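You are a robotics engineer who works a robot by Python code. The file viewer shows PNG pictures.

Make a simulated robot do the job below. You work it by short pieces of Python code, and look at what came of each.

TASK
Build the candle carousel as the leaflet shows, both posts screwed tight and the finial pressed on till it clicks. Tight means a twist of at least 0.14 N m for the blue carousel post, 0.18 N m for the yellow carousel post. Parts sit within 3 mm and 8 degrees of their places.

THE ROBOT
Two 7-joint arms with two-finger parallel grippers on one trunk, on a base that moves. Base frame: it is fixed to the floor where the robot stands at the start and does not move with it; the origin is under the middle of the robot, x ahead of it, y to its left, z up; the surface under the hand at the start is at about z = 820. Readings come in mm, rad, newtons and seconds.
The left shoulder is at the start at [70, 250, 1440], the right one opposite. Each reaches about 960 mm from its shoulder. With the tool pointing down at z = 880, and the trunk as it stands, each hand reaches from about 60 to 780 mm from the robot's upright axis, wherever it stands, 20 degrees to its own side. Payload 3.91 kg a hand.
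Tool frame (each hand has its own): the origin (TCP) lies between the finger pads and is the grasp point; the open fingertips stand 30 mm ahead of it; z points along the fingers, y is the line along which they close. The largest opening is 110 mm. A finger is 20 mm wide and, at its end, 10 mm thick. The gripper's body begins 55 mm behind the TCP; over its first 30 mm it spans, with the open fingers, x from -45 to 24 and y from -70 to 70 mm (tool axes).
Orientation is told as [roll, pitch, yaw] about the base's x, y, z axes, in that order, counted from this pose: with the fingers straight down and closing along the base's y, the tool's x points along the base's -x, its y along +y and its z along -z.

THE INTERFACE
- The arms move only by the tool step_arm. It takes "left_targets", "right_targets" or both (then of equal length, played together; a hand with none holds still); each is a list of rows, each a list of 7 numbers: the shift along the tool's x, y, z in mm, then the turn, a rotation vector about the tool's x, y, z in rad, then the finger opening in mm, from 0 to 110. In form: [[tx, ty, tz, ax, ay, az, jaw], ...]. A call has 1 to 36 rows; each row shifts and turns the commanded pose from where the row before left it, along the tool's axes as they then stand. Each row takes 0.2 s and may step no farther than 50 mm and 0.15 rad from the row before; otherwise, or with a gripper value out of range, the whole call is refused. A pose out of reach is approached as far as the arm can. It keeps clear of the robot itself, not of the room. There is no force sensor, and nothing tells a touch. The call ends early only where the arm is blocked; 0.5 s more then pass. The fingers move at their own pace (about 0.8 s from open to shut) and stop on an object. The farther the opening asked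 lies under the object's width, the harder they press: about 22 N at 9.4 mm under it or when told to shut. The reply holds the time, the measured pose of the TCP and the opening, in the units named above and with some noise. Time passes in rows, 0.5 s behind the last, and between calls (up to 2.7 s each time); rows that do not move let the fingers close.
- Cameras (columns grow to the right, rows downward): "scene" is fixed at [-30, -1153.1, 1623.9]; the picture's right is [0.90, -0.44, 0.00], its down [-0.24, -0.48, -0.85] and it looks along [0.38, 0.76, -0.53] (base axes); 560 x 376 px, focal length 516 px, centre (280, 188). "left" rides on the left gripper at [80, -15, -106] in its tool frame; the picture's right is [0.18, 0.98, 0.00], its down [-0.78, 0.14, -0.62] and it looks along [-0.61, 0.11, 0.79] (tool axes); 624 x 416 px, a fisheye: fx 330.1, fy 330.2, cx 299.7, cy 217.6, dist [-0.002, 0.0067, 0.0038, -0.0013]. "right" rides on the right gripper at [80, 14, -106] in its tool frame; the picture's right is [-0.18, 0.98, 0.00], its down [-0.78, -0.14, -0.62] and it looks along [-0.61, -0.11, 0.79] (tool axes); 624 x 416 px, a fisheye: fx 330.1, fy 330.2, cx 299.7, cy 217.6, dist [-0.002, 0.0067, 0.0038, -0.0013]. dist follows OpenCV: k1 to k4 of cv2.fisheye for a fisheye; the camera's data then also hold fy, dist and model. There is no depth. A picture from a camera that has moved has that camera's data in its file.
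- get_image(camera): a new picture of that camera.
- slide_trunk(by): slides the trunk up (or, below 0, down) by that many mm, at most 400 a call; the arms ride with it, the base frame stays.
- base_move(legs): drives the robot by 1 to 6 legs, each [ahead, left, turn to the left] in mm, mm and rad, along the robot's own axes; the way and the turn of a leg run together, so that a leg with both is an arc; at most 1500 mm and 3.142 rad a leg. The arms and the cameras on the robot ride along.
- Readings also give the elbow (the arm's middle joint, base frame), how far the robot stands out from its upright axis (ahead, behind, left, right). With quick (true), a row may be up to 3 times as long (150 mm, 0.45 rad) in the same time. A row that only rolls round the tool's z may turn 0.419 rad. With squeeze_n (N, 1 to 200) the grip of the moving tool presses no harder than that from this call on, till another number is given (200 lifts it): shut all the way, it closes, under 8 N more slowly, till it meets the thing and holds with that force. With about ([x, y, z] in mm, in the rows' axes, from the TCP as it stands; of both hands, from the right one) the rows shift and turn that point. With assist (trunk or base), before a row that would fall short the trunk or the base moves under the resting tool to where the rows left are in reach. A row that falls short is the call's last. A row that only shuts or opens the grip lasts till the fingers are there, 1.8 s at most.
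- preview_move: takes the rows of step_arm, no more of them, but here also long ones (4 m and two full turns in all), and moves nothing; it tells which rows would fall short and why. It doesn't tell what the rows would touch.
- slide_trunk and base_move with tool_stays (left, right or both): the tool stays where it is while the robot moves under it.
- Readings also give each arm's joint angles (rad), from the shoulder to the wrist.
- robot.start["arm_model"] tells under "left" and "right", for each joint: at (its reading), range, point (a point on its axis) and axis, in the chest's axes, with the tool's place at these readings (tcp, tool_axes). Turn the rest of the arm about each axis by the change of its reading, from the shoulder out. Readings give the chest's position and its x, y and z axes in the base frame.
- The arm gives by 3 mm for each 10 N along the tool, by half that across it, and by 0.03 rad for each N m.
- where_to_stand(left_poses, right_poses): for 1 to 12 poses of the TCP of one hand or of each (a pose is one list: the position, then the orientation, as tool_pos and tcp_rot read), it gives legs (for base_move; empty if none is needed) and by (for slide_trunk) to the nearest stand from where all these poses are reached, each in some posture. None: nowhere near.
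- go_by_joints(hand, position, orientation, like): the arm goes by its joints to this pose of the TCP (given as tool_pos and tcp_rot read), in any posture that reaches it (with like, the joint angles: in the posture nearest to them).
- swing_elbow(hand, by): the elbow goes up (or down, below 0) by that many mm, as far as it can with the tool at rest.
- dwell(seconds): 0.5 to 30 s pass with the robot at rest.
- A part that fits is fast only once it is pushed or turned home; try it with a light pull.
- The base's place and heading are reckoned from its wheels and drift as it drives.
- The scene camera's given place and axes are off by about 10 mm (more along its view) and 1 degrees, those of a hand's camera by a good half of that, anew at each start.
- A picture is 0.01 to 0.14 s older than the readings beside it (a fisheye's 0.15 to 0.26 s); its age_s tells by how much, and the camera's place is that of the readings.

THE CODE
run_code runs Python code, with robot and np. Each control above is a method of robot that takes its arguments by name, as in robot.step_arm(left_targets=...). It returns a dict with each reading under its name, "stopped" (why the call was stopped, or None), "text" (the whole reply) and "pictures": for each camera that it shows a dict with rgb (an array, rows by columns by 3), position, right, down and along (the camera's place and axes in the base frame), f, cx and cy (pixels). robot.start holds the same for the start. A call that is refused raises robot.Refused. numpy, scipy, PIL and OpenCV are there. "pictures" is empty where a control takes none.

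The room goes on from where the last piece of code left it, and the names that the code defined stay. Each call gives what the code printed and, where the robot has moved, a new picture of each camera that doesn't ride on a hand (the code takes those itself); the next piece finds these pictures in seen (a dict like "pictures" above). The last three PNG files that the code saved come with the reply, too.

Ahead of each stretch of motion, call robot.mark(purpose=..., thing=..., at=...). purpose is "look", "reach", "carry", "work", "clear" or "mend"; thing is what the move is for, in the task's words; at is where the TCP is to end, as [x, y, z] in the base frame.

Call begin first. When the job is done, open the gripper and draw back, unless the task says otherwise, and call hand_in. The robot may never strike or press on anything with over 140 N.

Request:
begin()

```text
The code runs in /workdir/runs/start0.
t: 0.0
left_tool_pos: [453.3, 305.6, 1000.2]
left_tcp_rot: [-0.001, 0.002, 0.0]
left_grip_width: 109.8
left_joint angles: [0.106, -0.192, 0.304, 1.976, -0.236, -2.009, -0.391]
left_elbow: [132.0, 180.1, 1050.6]
right_tool_pos: [399.9, -141.4, 1063.6]
right_tcp_rot: [-0.001, 0.002, 0.0]
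right_grip_width: 110.0
right_joint angles: [0.904, 0.73, -1.4, 2.183, -2.136, 1.613, -1.744]
right_elbow: [316.4, -503.6, 1251.5]
trunk travel left (down, up): [-875.0, 65.0]
robot x, y, heading: [-1.9, 0.4, -0.004]
stands out: [507.0, 290.0, 376.0, 576.0]
chest position: [3.4, -1.1, 1439.8]
chest axes: [[1.0, 0.0, -0.0028], [0.0, 1.0, 0.0006], [0.0028, -0.0006, 1.0]]
at 0 s; pictures: scene
```

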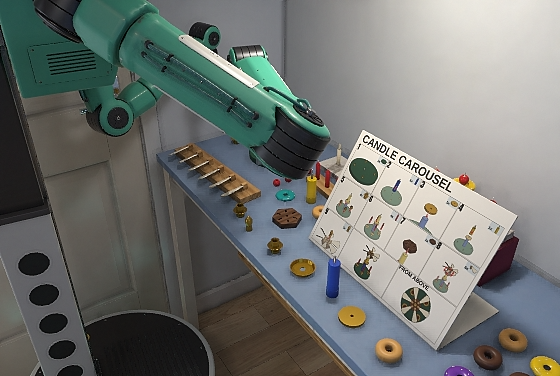

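```python
from PIL import Image
import cv2, json
def save(name, rgb, scale=1):
    im=Image.fromarray(np.asarray(rgb).astype(np.uint8))
    if scale!=1: im=im.resize((int(im.width*scale),int(im.height*scale)),Image.LANCZOS)
    im.save(name)
P={}
for c in ['scene','left','right']:
    r=robot.get_image(camera=c)
    p=r['pictures'][c]; P[c]=p
    print(c,{k:v for k,v in p.items() if k!='rgb'})
    save(c+'.png',p['rgb'],2)
print(robot.start.keys())
print(robot.start['arm_model'])
```

```text
scene {'position': array([  -30. , -1153.1,  1623.9]), 'right': array([ 0.8957, -0.4447,  0.    ]), 'down': array([-0.2371, -0.4774, -0.8461]), 'along': array([ 0.3763,  0.7578, -0.533 ]), 'f': 516.5, 'cx': 280.0, 'cy': 188.0, 'age_s': 0.091}
left {'position': array([ 374.6,  291.8, 1105.7]), 'right': array([-0.1791,  0.9838,  0.0029]), 'down': array([0.7767, 0.1396, 0.6142]), 'along': array([ 0.6038,  0.1122, -0.7892]), 'f': 330.1, 'cx': 299.7, 'cy': 217.6, 'fy': 330.2, 'dist': array([-0.002 ,  0.0067,  0.0038, -0.0013]), 'model': 'fisheye', 'age_s': 0.17}
right {'position': array([ 319.6, -126. , 1169. ]), 'right': array([ 0.179 ,  0.9838, -0.0012]), 'down': array([ 0.7754, -0.1403,  0.6157]), 'along': array([ 0.6056, -0.1111, -0.788 ]), 'f': 330.1, 'cx': 299.7, 'cy': 217.6, 'fy': 330.2, 'dist': array([-0.002 ,  0.0067,  0.0038, -0.0013]), 'model': 'fisheye', 'age_s': 0.205}
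dict_keys(['stopped', 'text', 't', 'left_tool_pos', 'left_tcp_rot', 'left_grip_width', 'left_joint angles', 'left_elbow', 'right_tool_pos', 'right_tcp_rot', 'right_grip_width', 'right_joint angles', 'right_elbow', 'trunk travel left (down, up)', 'robot x, y, heading', 'stands out', 'chest position', 'chest axes', 'pictures', 'arm_model'])
{'left': {'at': [0.10612, -0.19146, 0.30456, 1.97624, -0.23614, -2.00905, -0.39148], 'range': [[-1.15192, 2.96706], [-0.40143, 2.56563], [-2.56563, 2.56563], [0.03491, 2.51327], [-2.86234, 2.86234], [-2.00713, 2.00713], [-3.00197, 3.00197]], 'point': [[65.9, 175.2, 0.4], [65.9, 250.8, 0.4], [78.7, 227.9, -116.7], [127.7, 180.3, -389.0], [236.1, 220.1, -355.9], [446.2, 307.1, -248.2], [446.4, 307.1, -303.2]], 'axis': [[0.0, -1.0, 0.0006], [0.9941, 0.0001, 0.1088], [-0.1068, 0.1909, 0.9758], [0.2783, -0.9364, 0.2136], [-0.835, -0.3458, -0.428], [0.3816, -0.9243, 0.0023], [-0.0046, 0.0006, 1.0]], 'slides': [False, False, False, False, False, False, False], 'tcp': [447.0, 307.0, -438.2], 'tool_axes': [[-1.0, 0.0, -0.0046], [0.0, 1.0, -0.0006], [0.0046, -0.0006, -1.0]]}, 'right': {'at': [0.90373, 0.72955, -1.40028, 2.18358, -2.13681, 1.61251, -1.74289], 'range': [[-1.15192, 2.96706], [-0.40143, 2.56563], [-2.56563, 2.56563], [0.03491, 2.51327], [-2.86234, 2.86234], [-2.00713, 2.00713], [-3.00197, 3.00197]], 'point': [[65.9, -173.6, 0.6], [65.9, -249.2, 0.7], [136.3, -329.2, -54.4], [313.1, -501.2, -188.4], [350.2, -387.1, -194.1], [393.2, -139.5, -183.6], [393.5, -139.5, -238.6]], 'axis': [[0.0, -1.0, 0.0006], [-0.6164, -0.0004, -0.7874], [0.587, -0.6668, -0.4592], [0.5185, -0.126, 0.8458], [0.1711, 0.9844, 0.0418], [-0.9852, 0.1714, -0.0046], [0.0046, -0.0006, -1.0]], 'slides': [False, False, False, False, False, False, False], 'tcp': [394.1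, -139.6, -373.6], 'tool_axes': [[-1.0, 0.0003, -0.0046], [0.0003, 1.0, -0.0006], [0.0046, -0.0006, -1.0]]}}
at 0 s; pictures: scene.png, left.png, right.png
```

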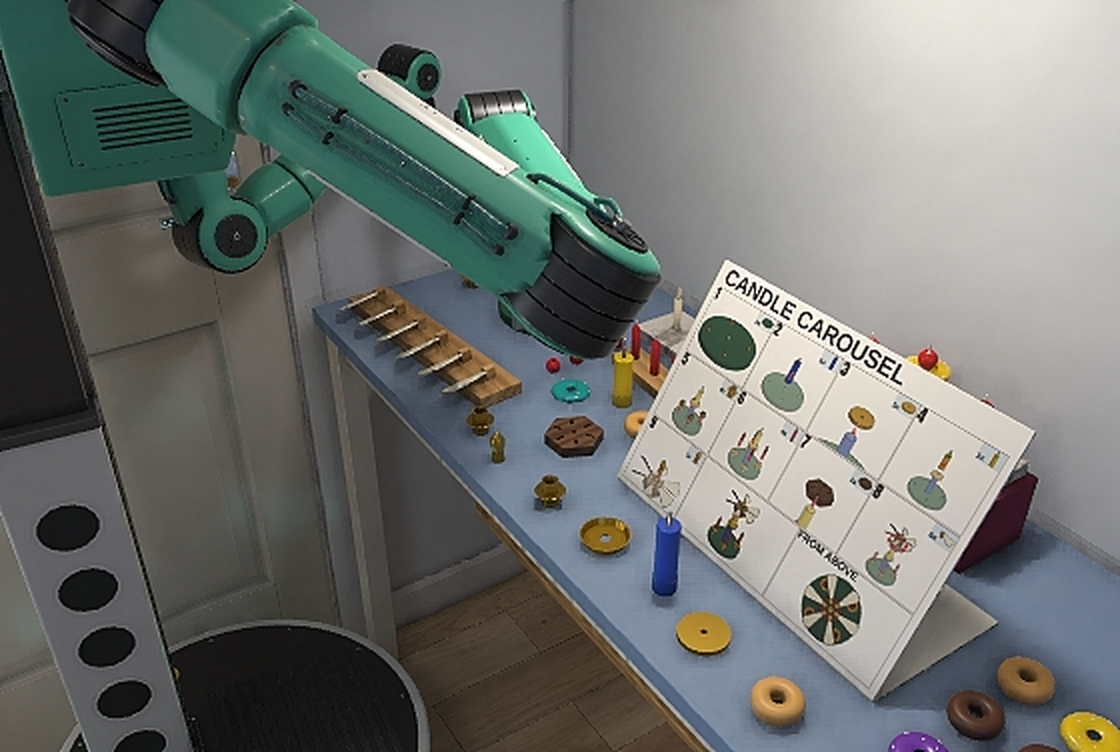

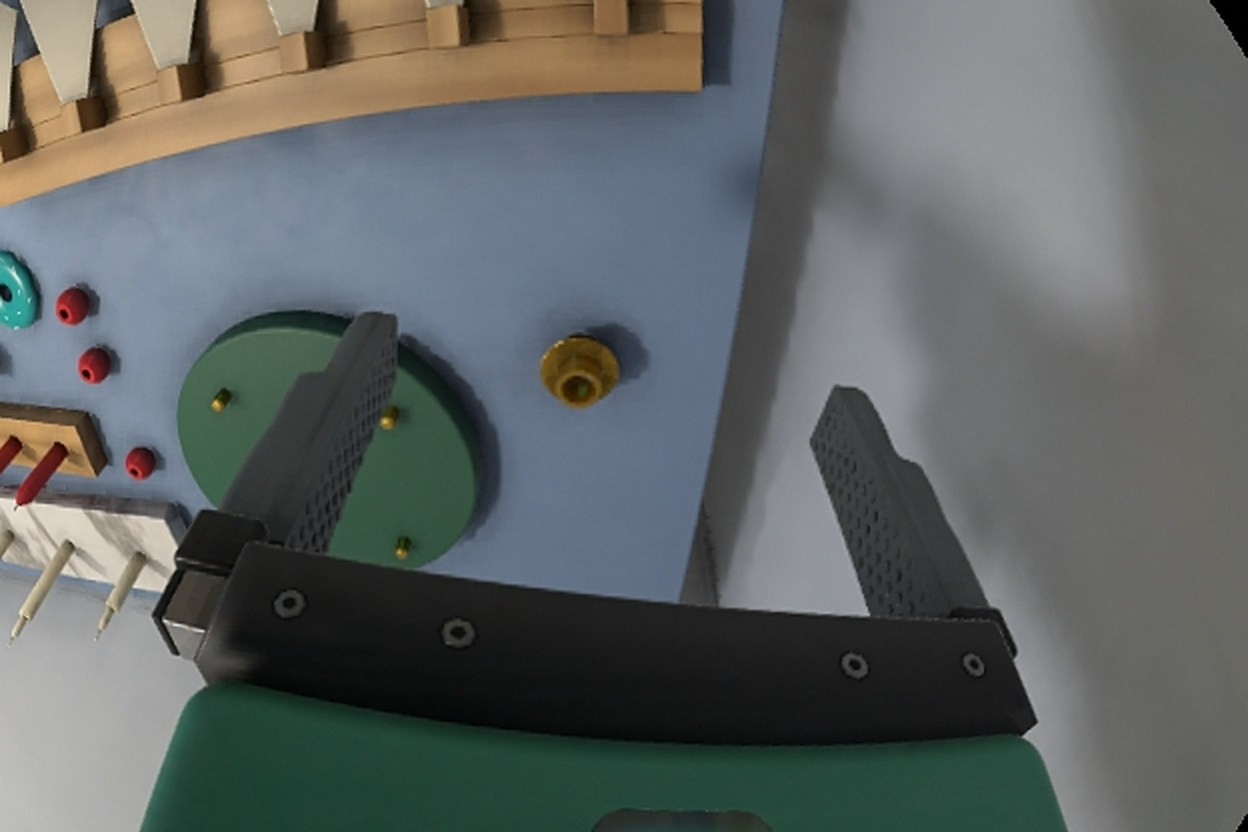

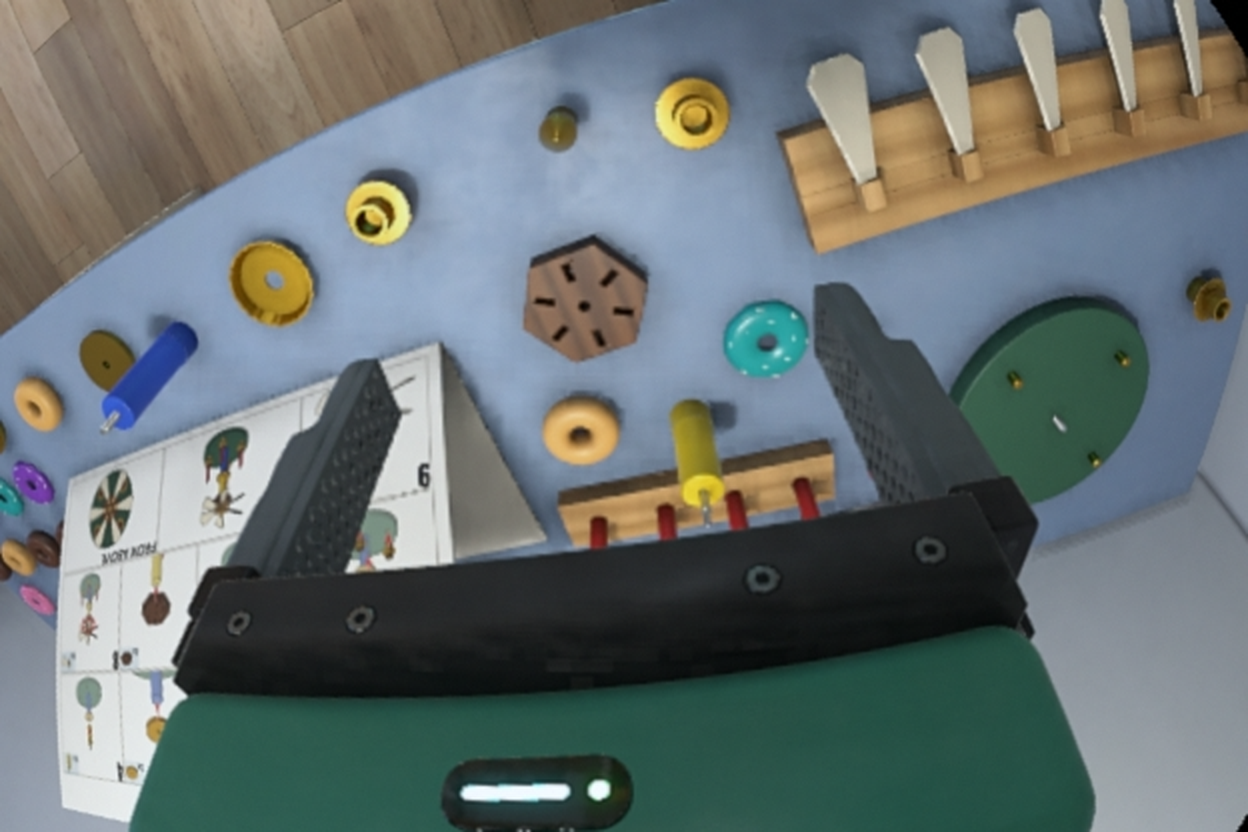

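```python
def grab(c,n=1):
    ims=[]
    for i in range(n):
        p=robot.get_image(camera=c)['pictures'][c]; ims.append(p['rgb'].astype(np.float32))
    p=dict(p); p['rgb']=np.clip(np.mean(ims,0),0,255).astype(np.uint8); p['rgbf']=np.mean(ims,0)
    return p
S0=grab('scene',12)
src=np.float32([[362,130],[518,215],[437,350],[309,239]])
dst=np.float32([[0,0],[1200,0],[1200,1000],[0,1000]])
H=cv2.getPerspectiveTransform(src,dst)
w=cv2.warpPerspective(S0['rgb'],H,(1200,1000),flags=cv2.INTER_LANCZOS4)
save('leaf.png',w)
save('s.png',S0['rgb'][120:376,140:560],3.5)
```

```text
at 0 s; pictures: leaf.png, s.png
```

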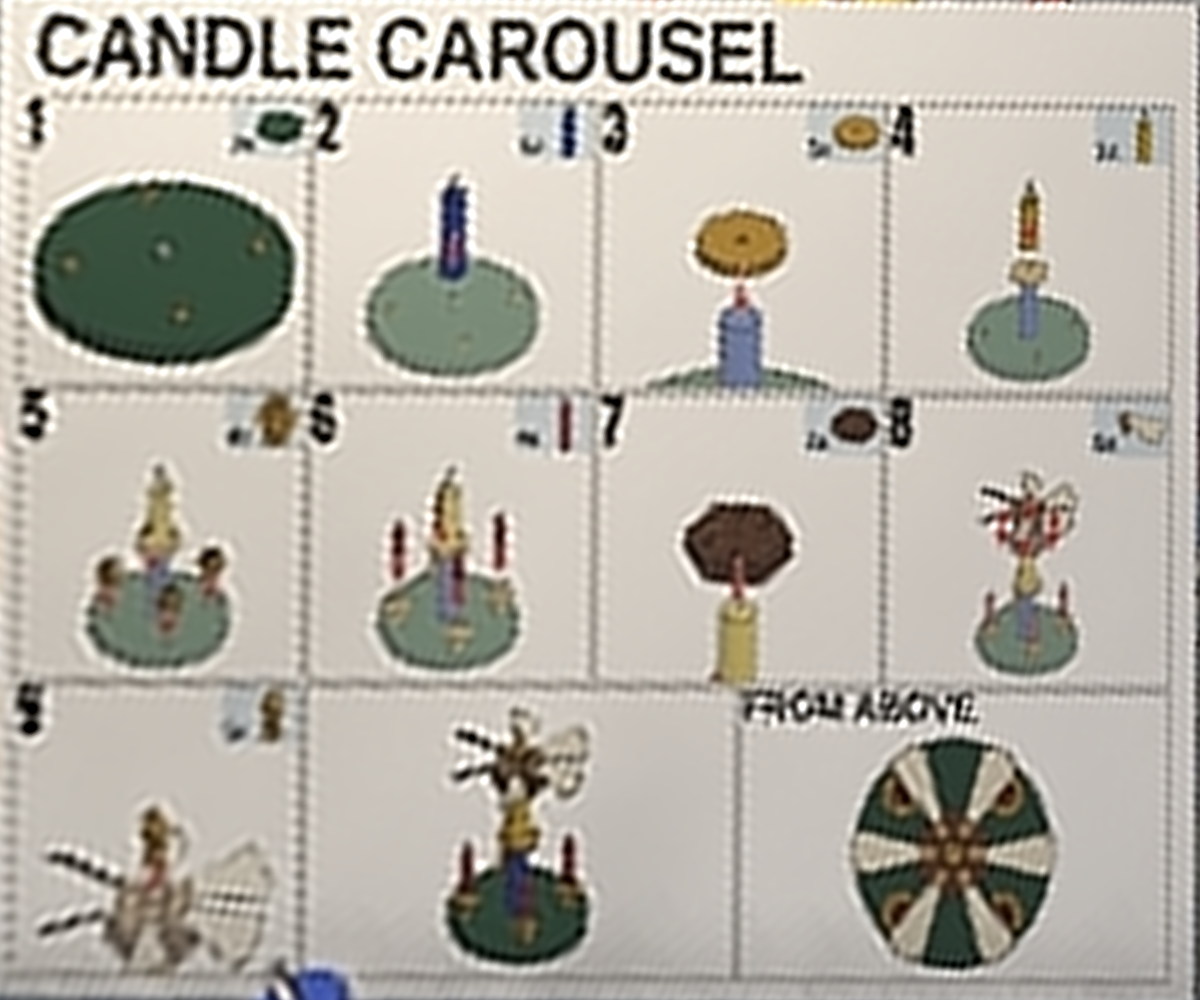

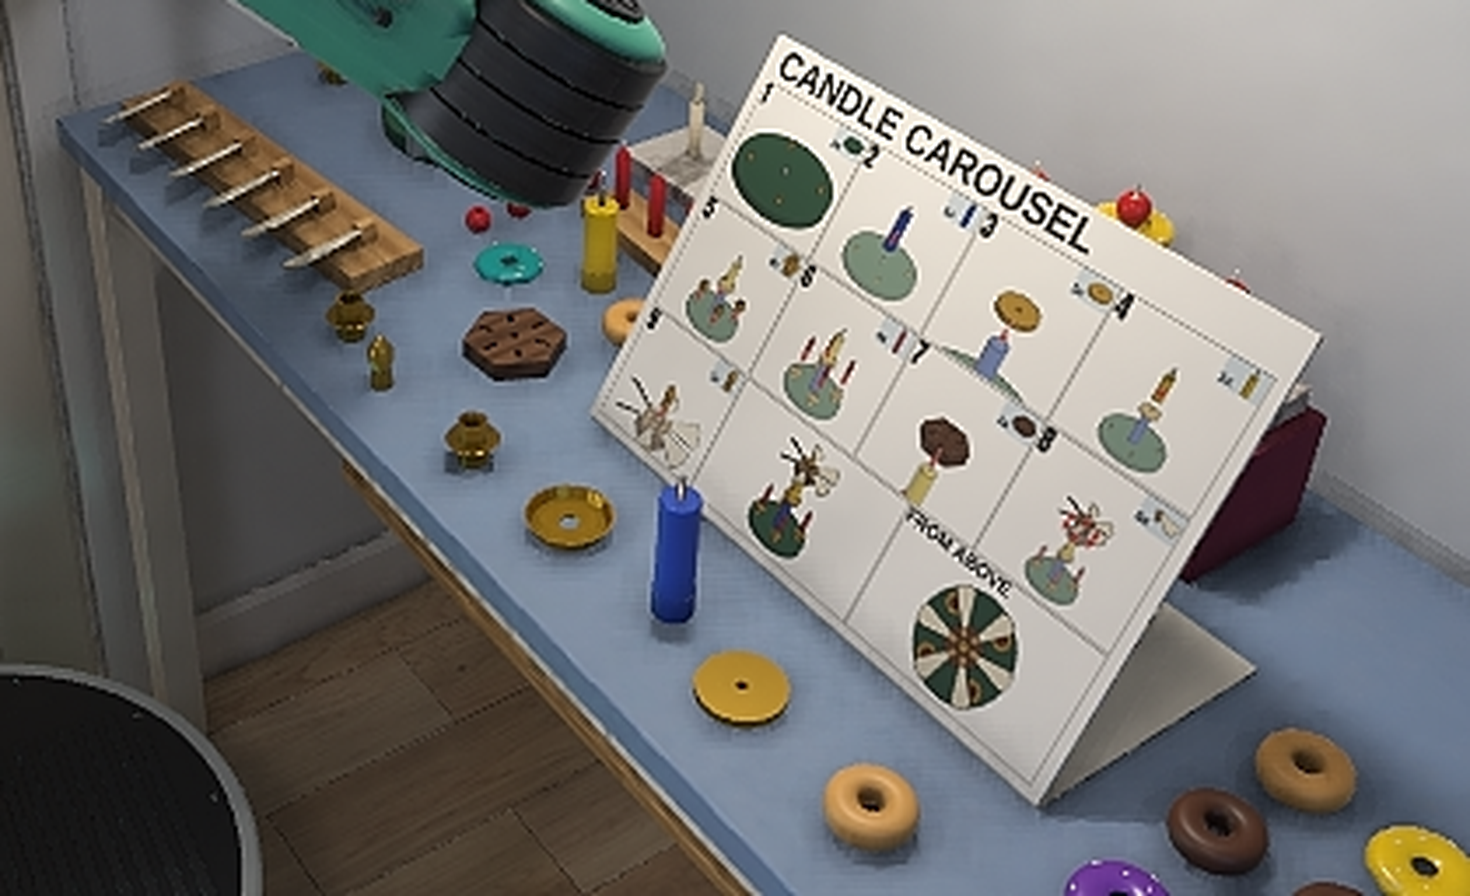

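```python
from scipy.spatial.transform import Rotation as Rot
from PIL import ImageDraw
def proj(p,X):
    X=np.asarray(X,float); d=X-p['position']
    x=d@p['right']; y=d@p['down']; z=d@p['along']
    if p.get('model')=='fisheye':
        r=np.hypot(x,y); th=np.arctan2(r,z); k=p['dist']
        thd=th*(1+k[0]*th**2+k[1]*th**4+k[2]*th**6+k[3]*th**8)
        s=thd/np.maximum(r,1e-9)
        return np.stack([p['cx']+p['f']*x*s,p['cy']+p['fy']*y*s],-1)
    return np.stack([p['cx']+p['f']*x/z,p['cy']+p['f']*y/z],-1)
def ray(p,uv):
    uv=np.asarray(uv,float)
    a=(uv[...,0]-p['cx'])/p['f']; b=(uv[...,1]-p['cy'])/p.get('fy',p['f'])
    if p.get('model')=='fisheye':
        thd=np.hypot(a,b); th=thd.copy(); k=p['dist']
        for i in range(12):
            th=thd/(1+k[0]*th**2+k[1]*th**4+k[2]*th**6+k[3]*th**8)
        s=np.sin(th)/np.maximum(thd,1e-9); x=a*s;y=b*s;z=np.cos(th)
    else:
        x=a;y=b;z=np.ones_like(a)
    d=x[...,None]*p['right']+y[...,None]*p['down']+z[...,None]*p['along']
    return d/np.linalg.norm(d,axis=-1,keepdims=True)
def hit(p,uv,z):
    d=ray(p,uv); t=(z-p['position'][2])/d[...,2]
    return p['position']+t[...,None]*d
def tri(obs):
    A=np.zeros((3,3));b=np.zeros(3)
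    for p,uv in obs:
        d=ray(p,uv);M=np.eye(3)-np.outer(d,d);A+=M;b+=M@p['position']
    X=np.linalg.solve(A,b)
    return X,[np.round(proj(p,X)-np.array(uv),1) for p,uv in obs]
def ortho(p,x0,x1,y0,y1,z,s=2,grid=50,name=None):
    # picture up = +x, picture left = +y
    xs=x1-(np.arange(int((x1-x0)*s))+.5)/s; ys=y1-(np.arange(int((y1-y0)*s))+.5)/s
    Y,X=np.meshgrid(ys,xs); W=np.stack([X,Y,np.full_like(X,z)],-1)
    uv=proj(p,W).astype(np.float32)
    im=cv2.remap(p['rgb'],uv[...,0],uv[...,1],cv2.INTER_CUBIC)
    if grid:
        I=Image.fromarray(im);D=ImageDraw.Draw(I)
        for gx in np.arange(np.ceil(x0/grid)*grid,x1,grid):
            D.text((2,(x1-gx)*s),str(int(gx)),fill=(255,255,0))
            for gy in np.arange(np.ceil(y0/grid)*grid,y1,grid):
                u=(y1-gy)*s;v=(x1-gx)*s
                D.line([u-3,v,u+3,v],fill=(255,255,255));D.line([u,v-3,u,v+3],fill=(255,255,255))
        for gy in np.arange(np.ceil(y0/grid)*grid,y1,grid):
            D.text(((y1-gy)*s,2),str(int(gy)),fill=(255,255,0))
        im=np.array(I)
    if name: save(name,im)
    return im
L0=grab('left',8);R0=grab('right',8)
ortho(R0,200,800,-620,380,820,1.5,name='oR.png')
ortho(L0,200,800,-200,500,820,1.8,name='oL.png')
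ortho(S0,200,800,-750,380,820,1.3,name='oS.png');
```

```text
at 0 s; pictures: oR.png, oL.png, oS.png
```

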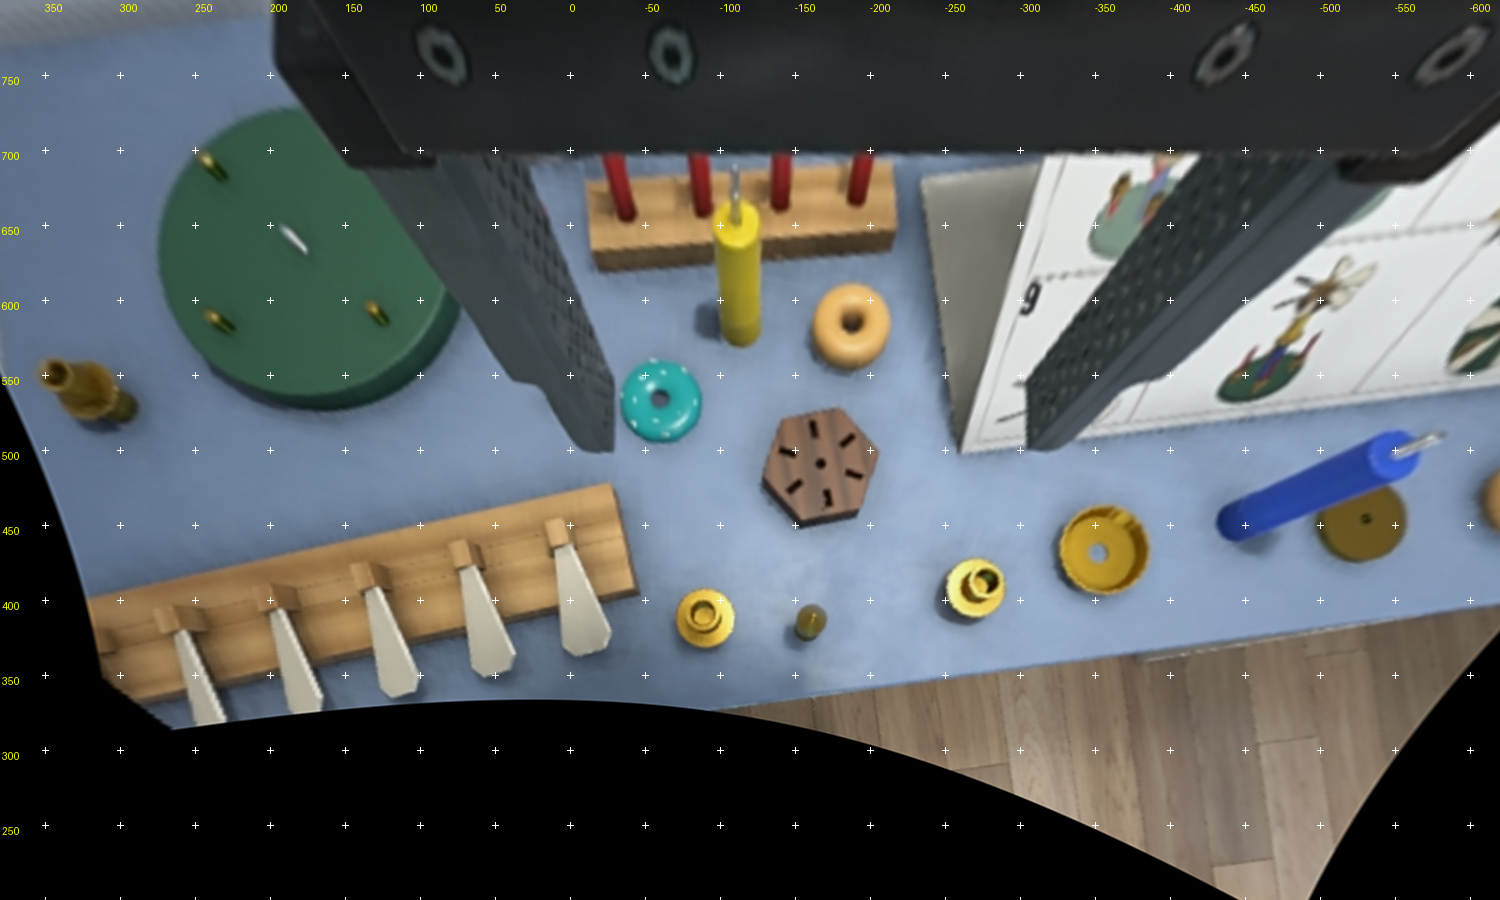

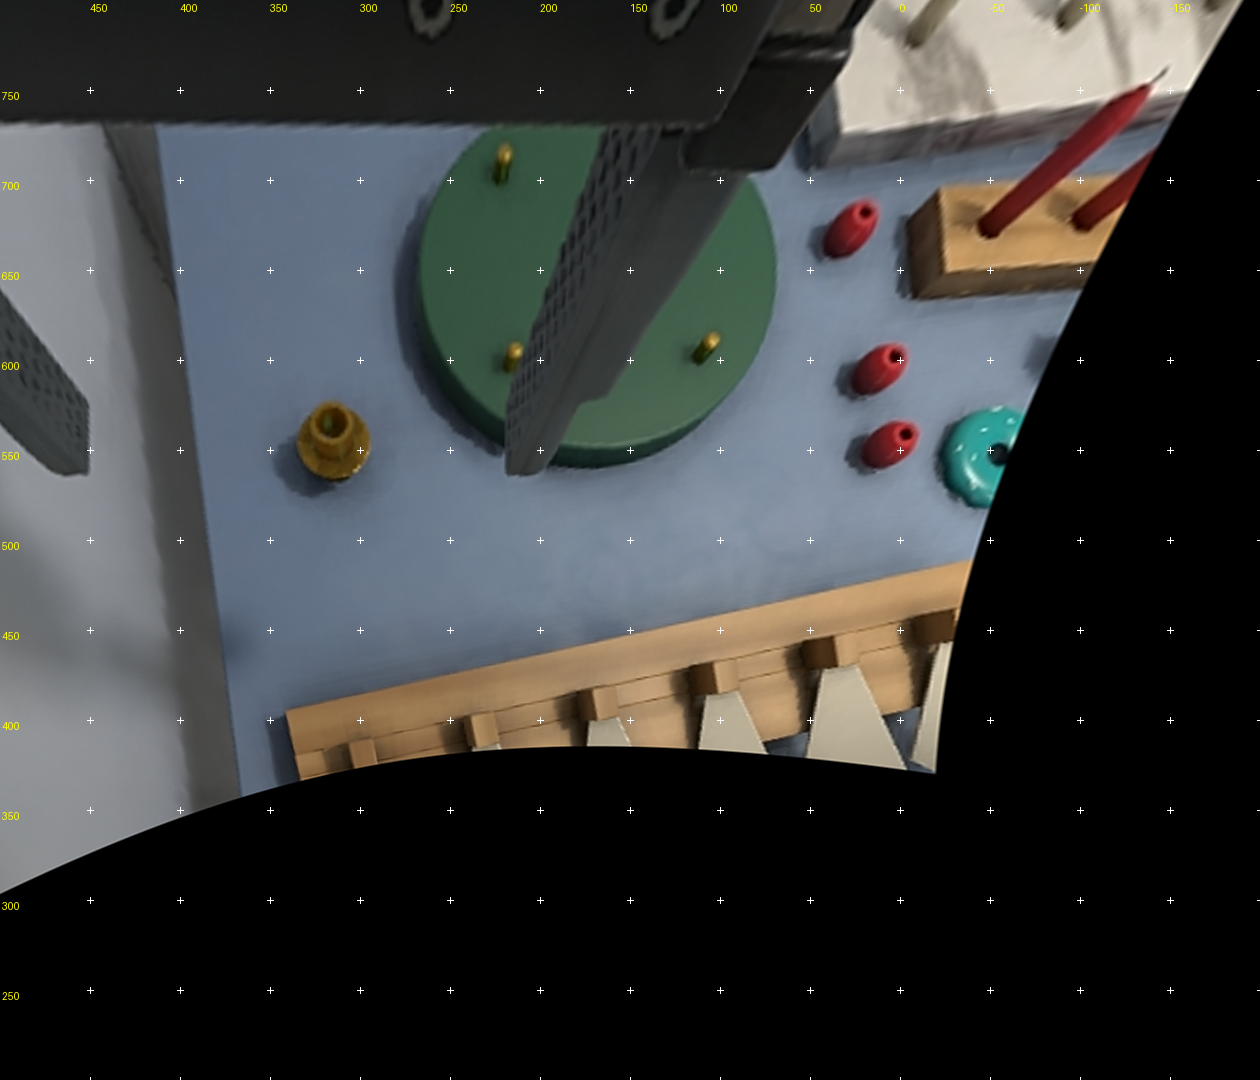

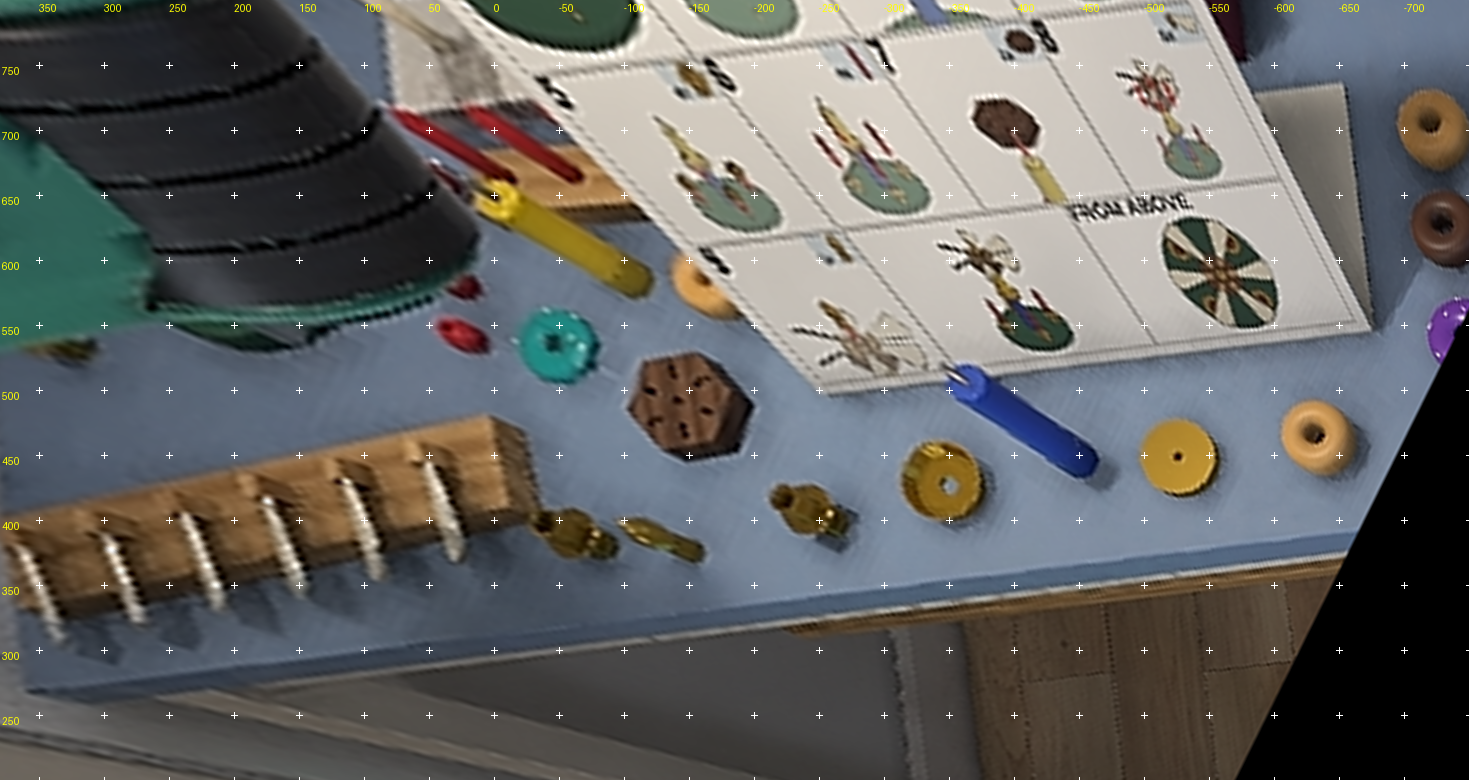

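```python
def view(p,X,half=60,n=500,up=(0,0,1),rot=False):
    # rectified pinhole close-up aimed at X, 'half' mm each side
    X=np.asarray(X,float);a=X-p['position'];dist=np.linalg.norm(a);a/=dist
    r=np.cross(a,up);r/=np.linalg.norm(r);d=np.cross(a,r)
    g=(np.arange(n)+.5-n/2)/(n/2)*half
    U,V=np.meshgrid(g,g)
    W=X+U[...,None]*r+V[...,None]*d
    uv=proj(p,W).astype(np.float32)
    return cv2.remap(p['rgb'],uv[...,0],uv[...,1],cv2.INTER_CUBIC)
def sheet(ims,cols,name):
    h,w=ims[0].shape[:2];rows=(len(ims)+cols-1)//cols
    o=np.zeros((rows*h,cols*w,3),np.uint8)
    for i,im in enumerate(ims): o[i//cols*h:(i//cols+1)*h,i%cols*w:(i%cols+1)*w]=im
    save(name,o)
def crop(p,u0,v0,u1,v1,s=8,name=None,step=10,marks=None,gam=1):
    im=p['rgb'][v0:v1,u0:u1]
    if gam!=1: im=(255*(im/255.)**gam).astype(np.uint8)
    im=cv2.resize(im,None,fx=s,fy=s,interpolation=cv2.INTER_CUBIC)
    I=Image.fromarray(im);D=ImageDraw.Draw(I)
    for u in range((u0+step-1)//step*step,u1,step):
        x=(u-u0+.5)*s;D.line([x,0,x,6],fill=(255,255,0));D.text((x+2,6),str(u),fill=(255,255,0))
    for v in range((v0+step-1)//step*step,v1,step):
        y=(v-v0+.5)*s;D.line([0,y,6,y],fill=(255,255,0));D.text((8,y-5),str(v),fill=(255,255,0))
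    if marks is not None:
        for m in marks:
            x=(m[0]-u0+.5)*s;y=(m[1]-v0+.5)*s
            D.ellipse([x-1.5,y-1.5,x+1.5,y+1.5],fill=(255,0,255))
    im=np.array(I)
    if name: save(name,im)
    return im
crop(S0,160,135,340,260,8,'a.png',gam=.8)
crop(S0,255,225,405,340,9,'b.png',gam=.8)
crop(R0,380,0,624,135,6,'c.png',gam=.9);
```

```text
at 0 s; pictures: a.png, b.png, c.png
```

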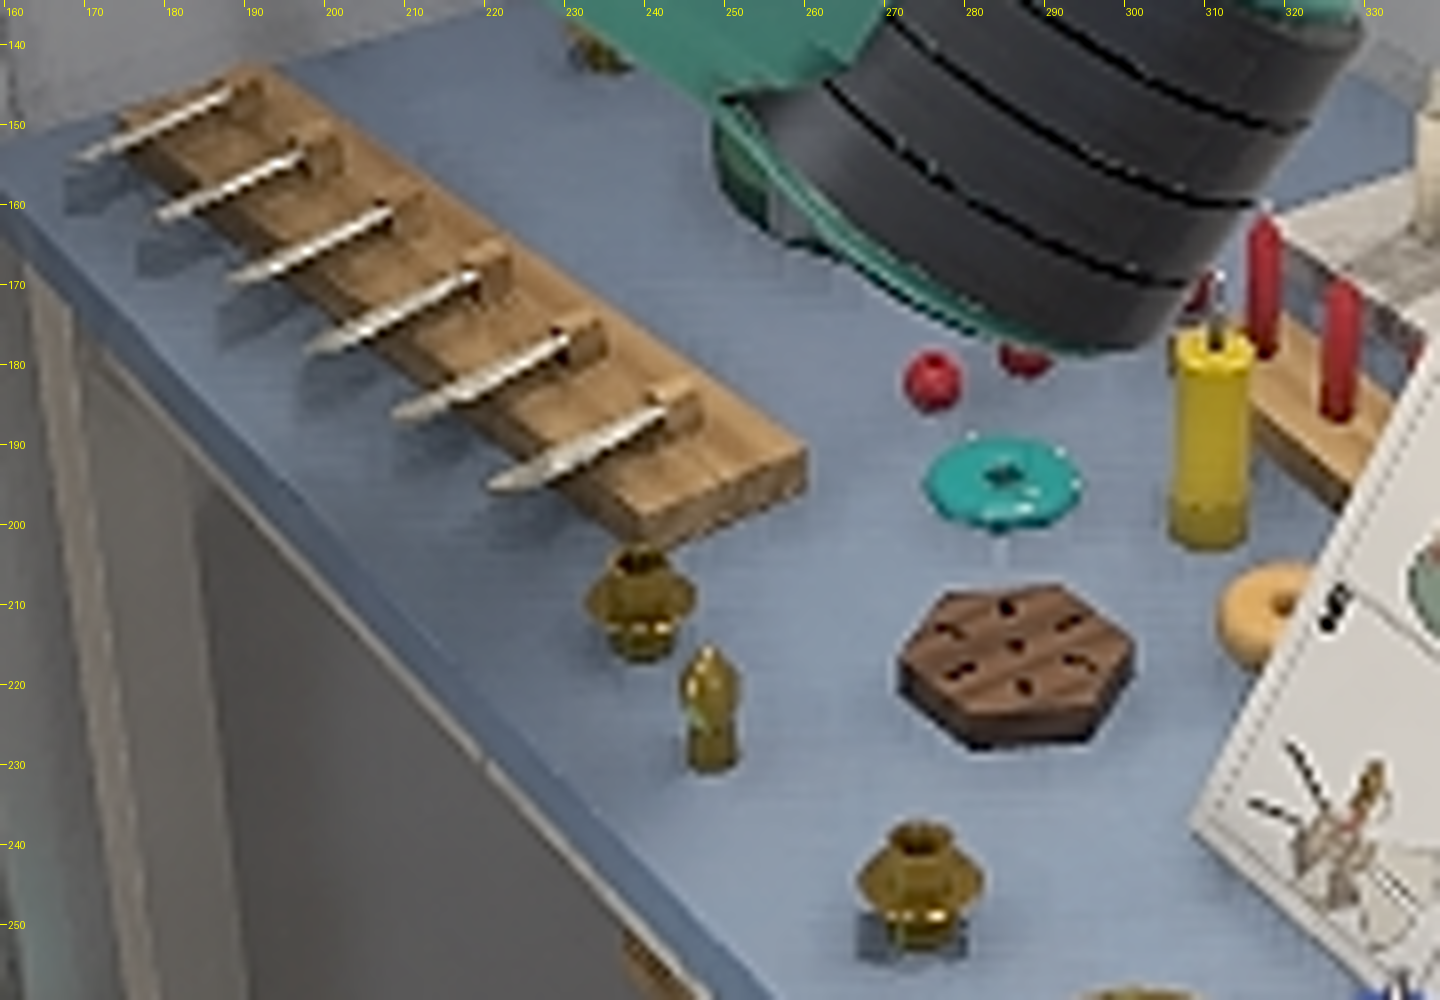

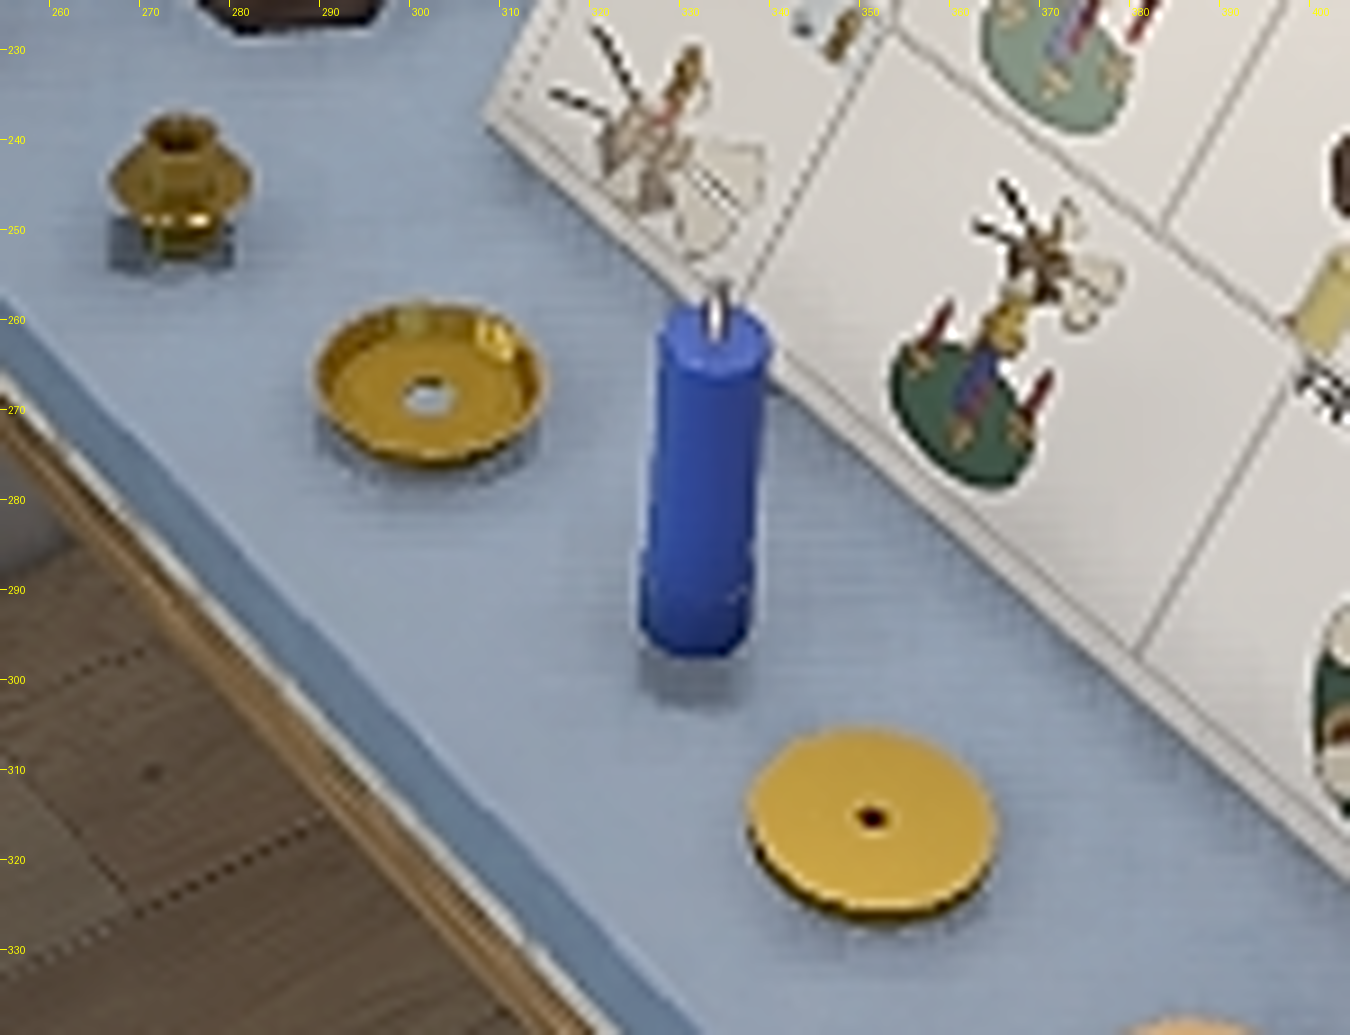

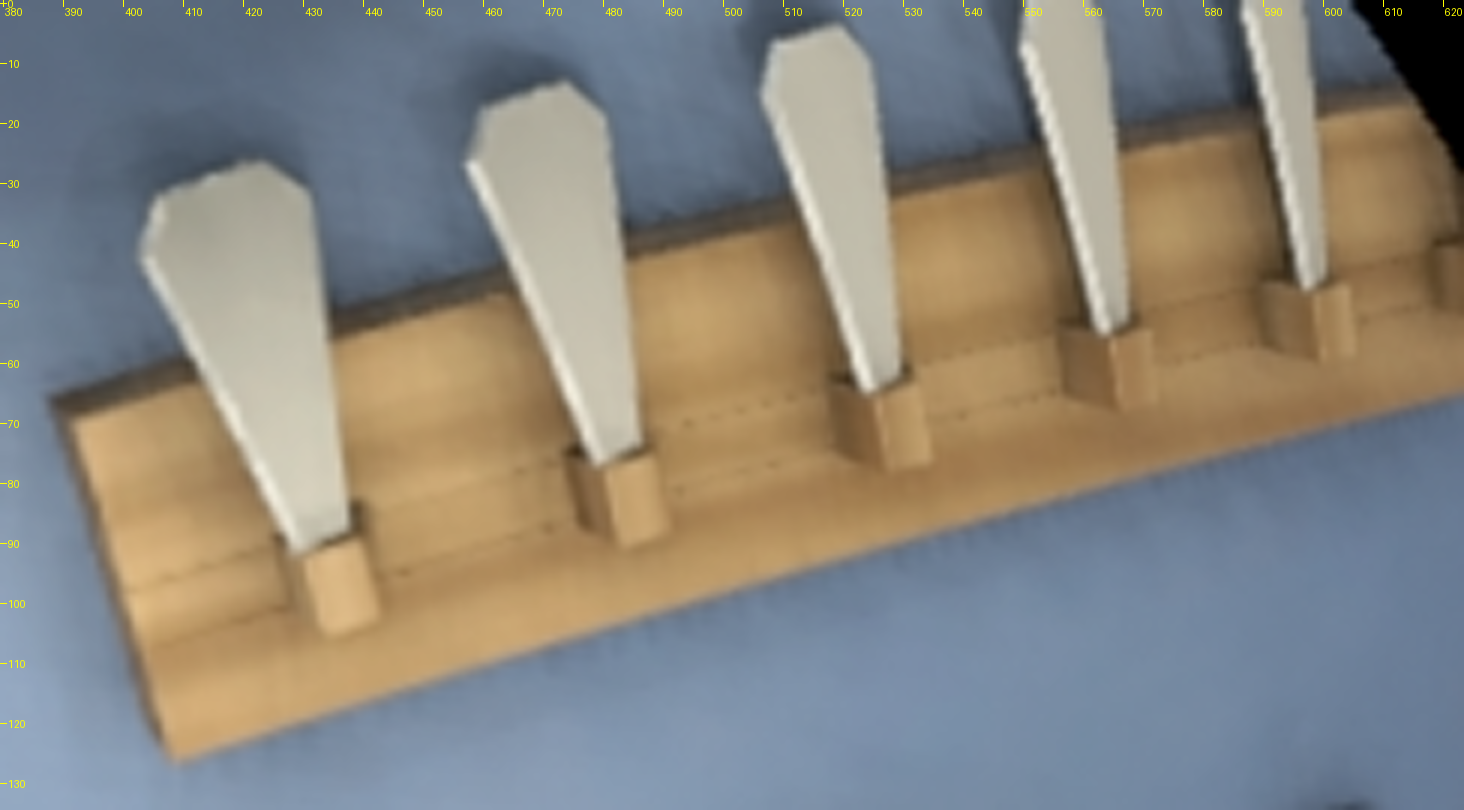

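```python
crop(R0,0,140,130,330,7,'a.png',gam=.8)
crop(R0,180,20,430,290,5,'b.png',gam=.9)
crop(R0,460,120,624,280,7,'c.png',gam=.8);
print(hit(R0,[0,218],835))
```

```text
[ 480.975299   -704.88013628  835.        ]
at 0 s; pictures: a.png, b.png, c.png
```

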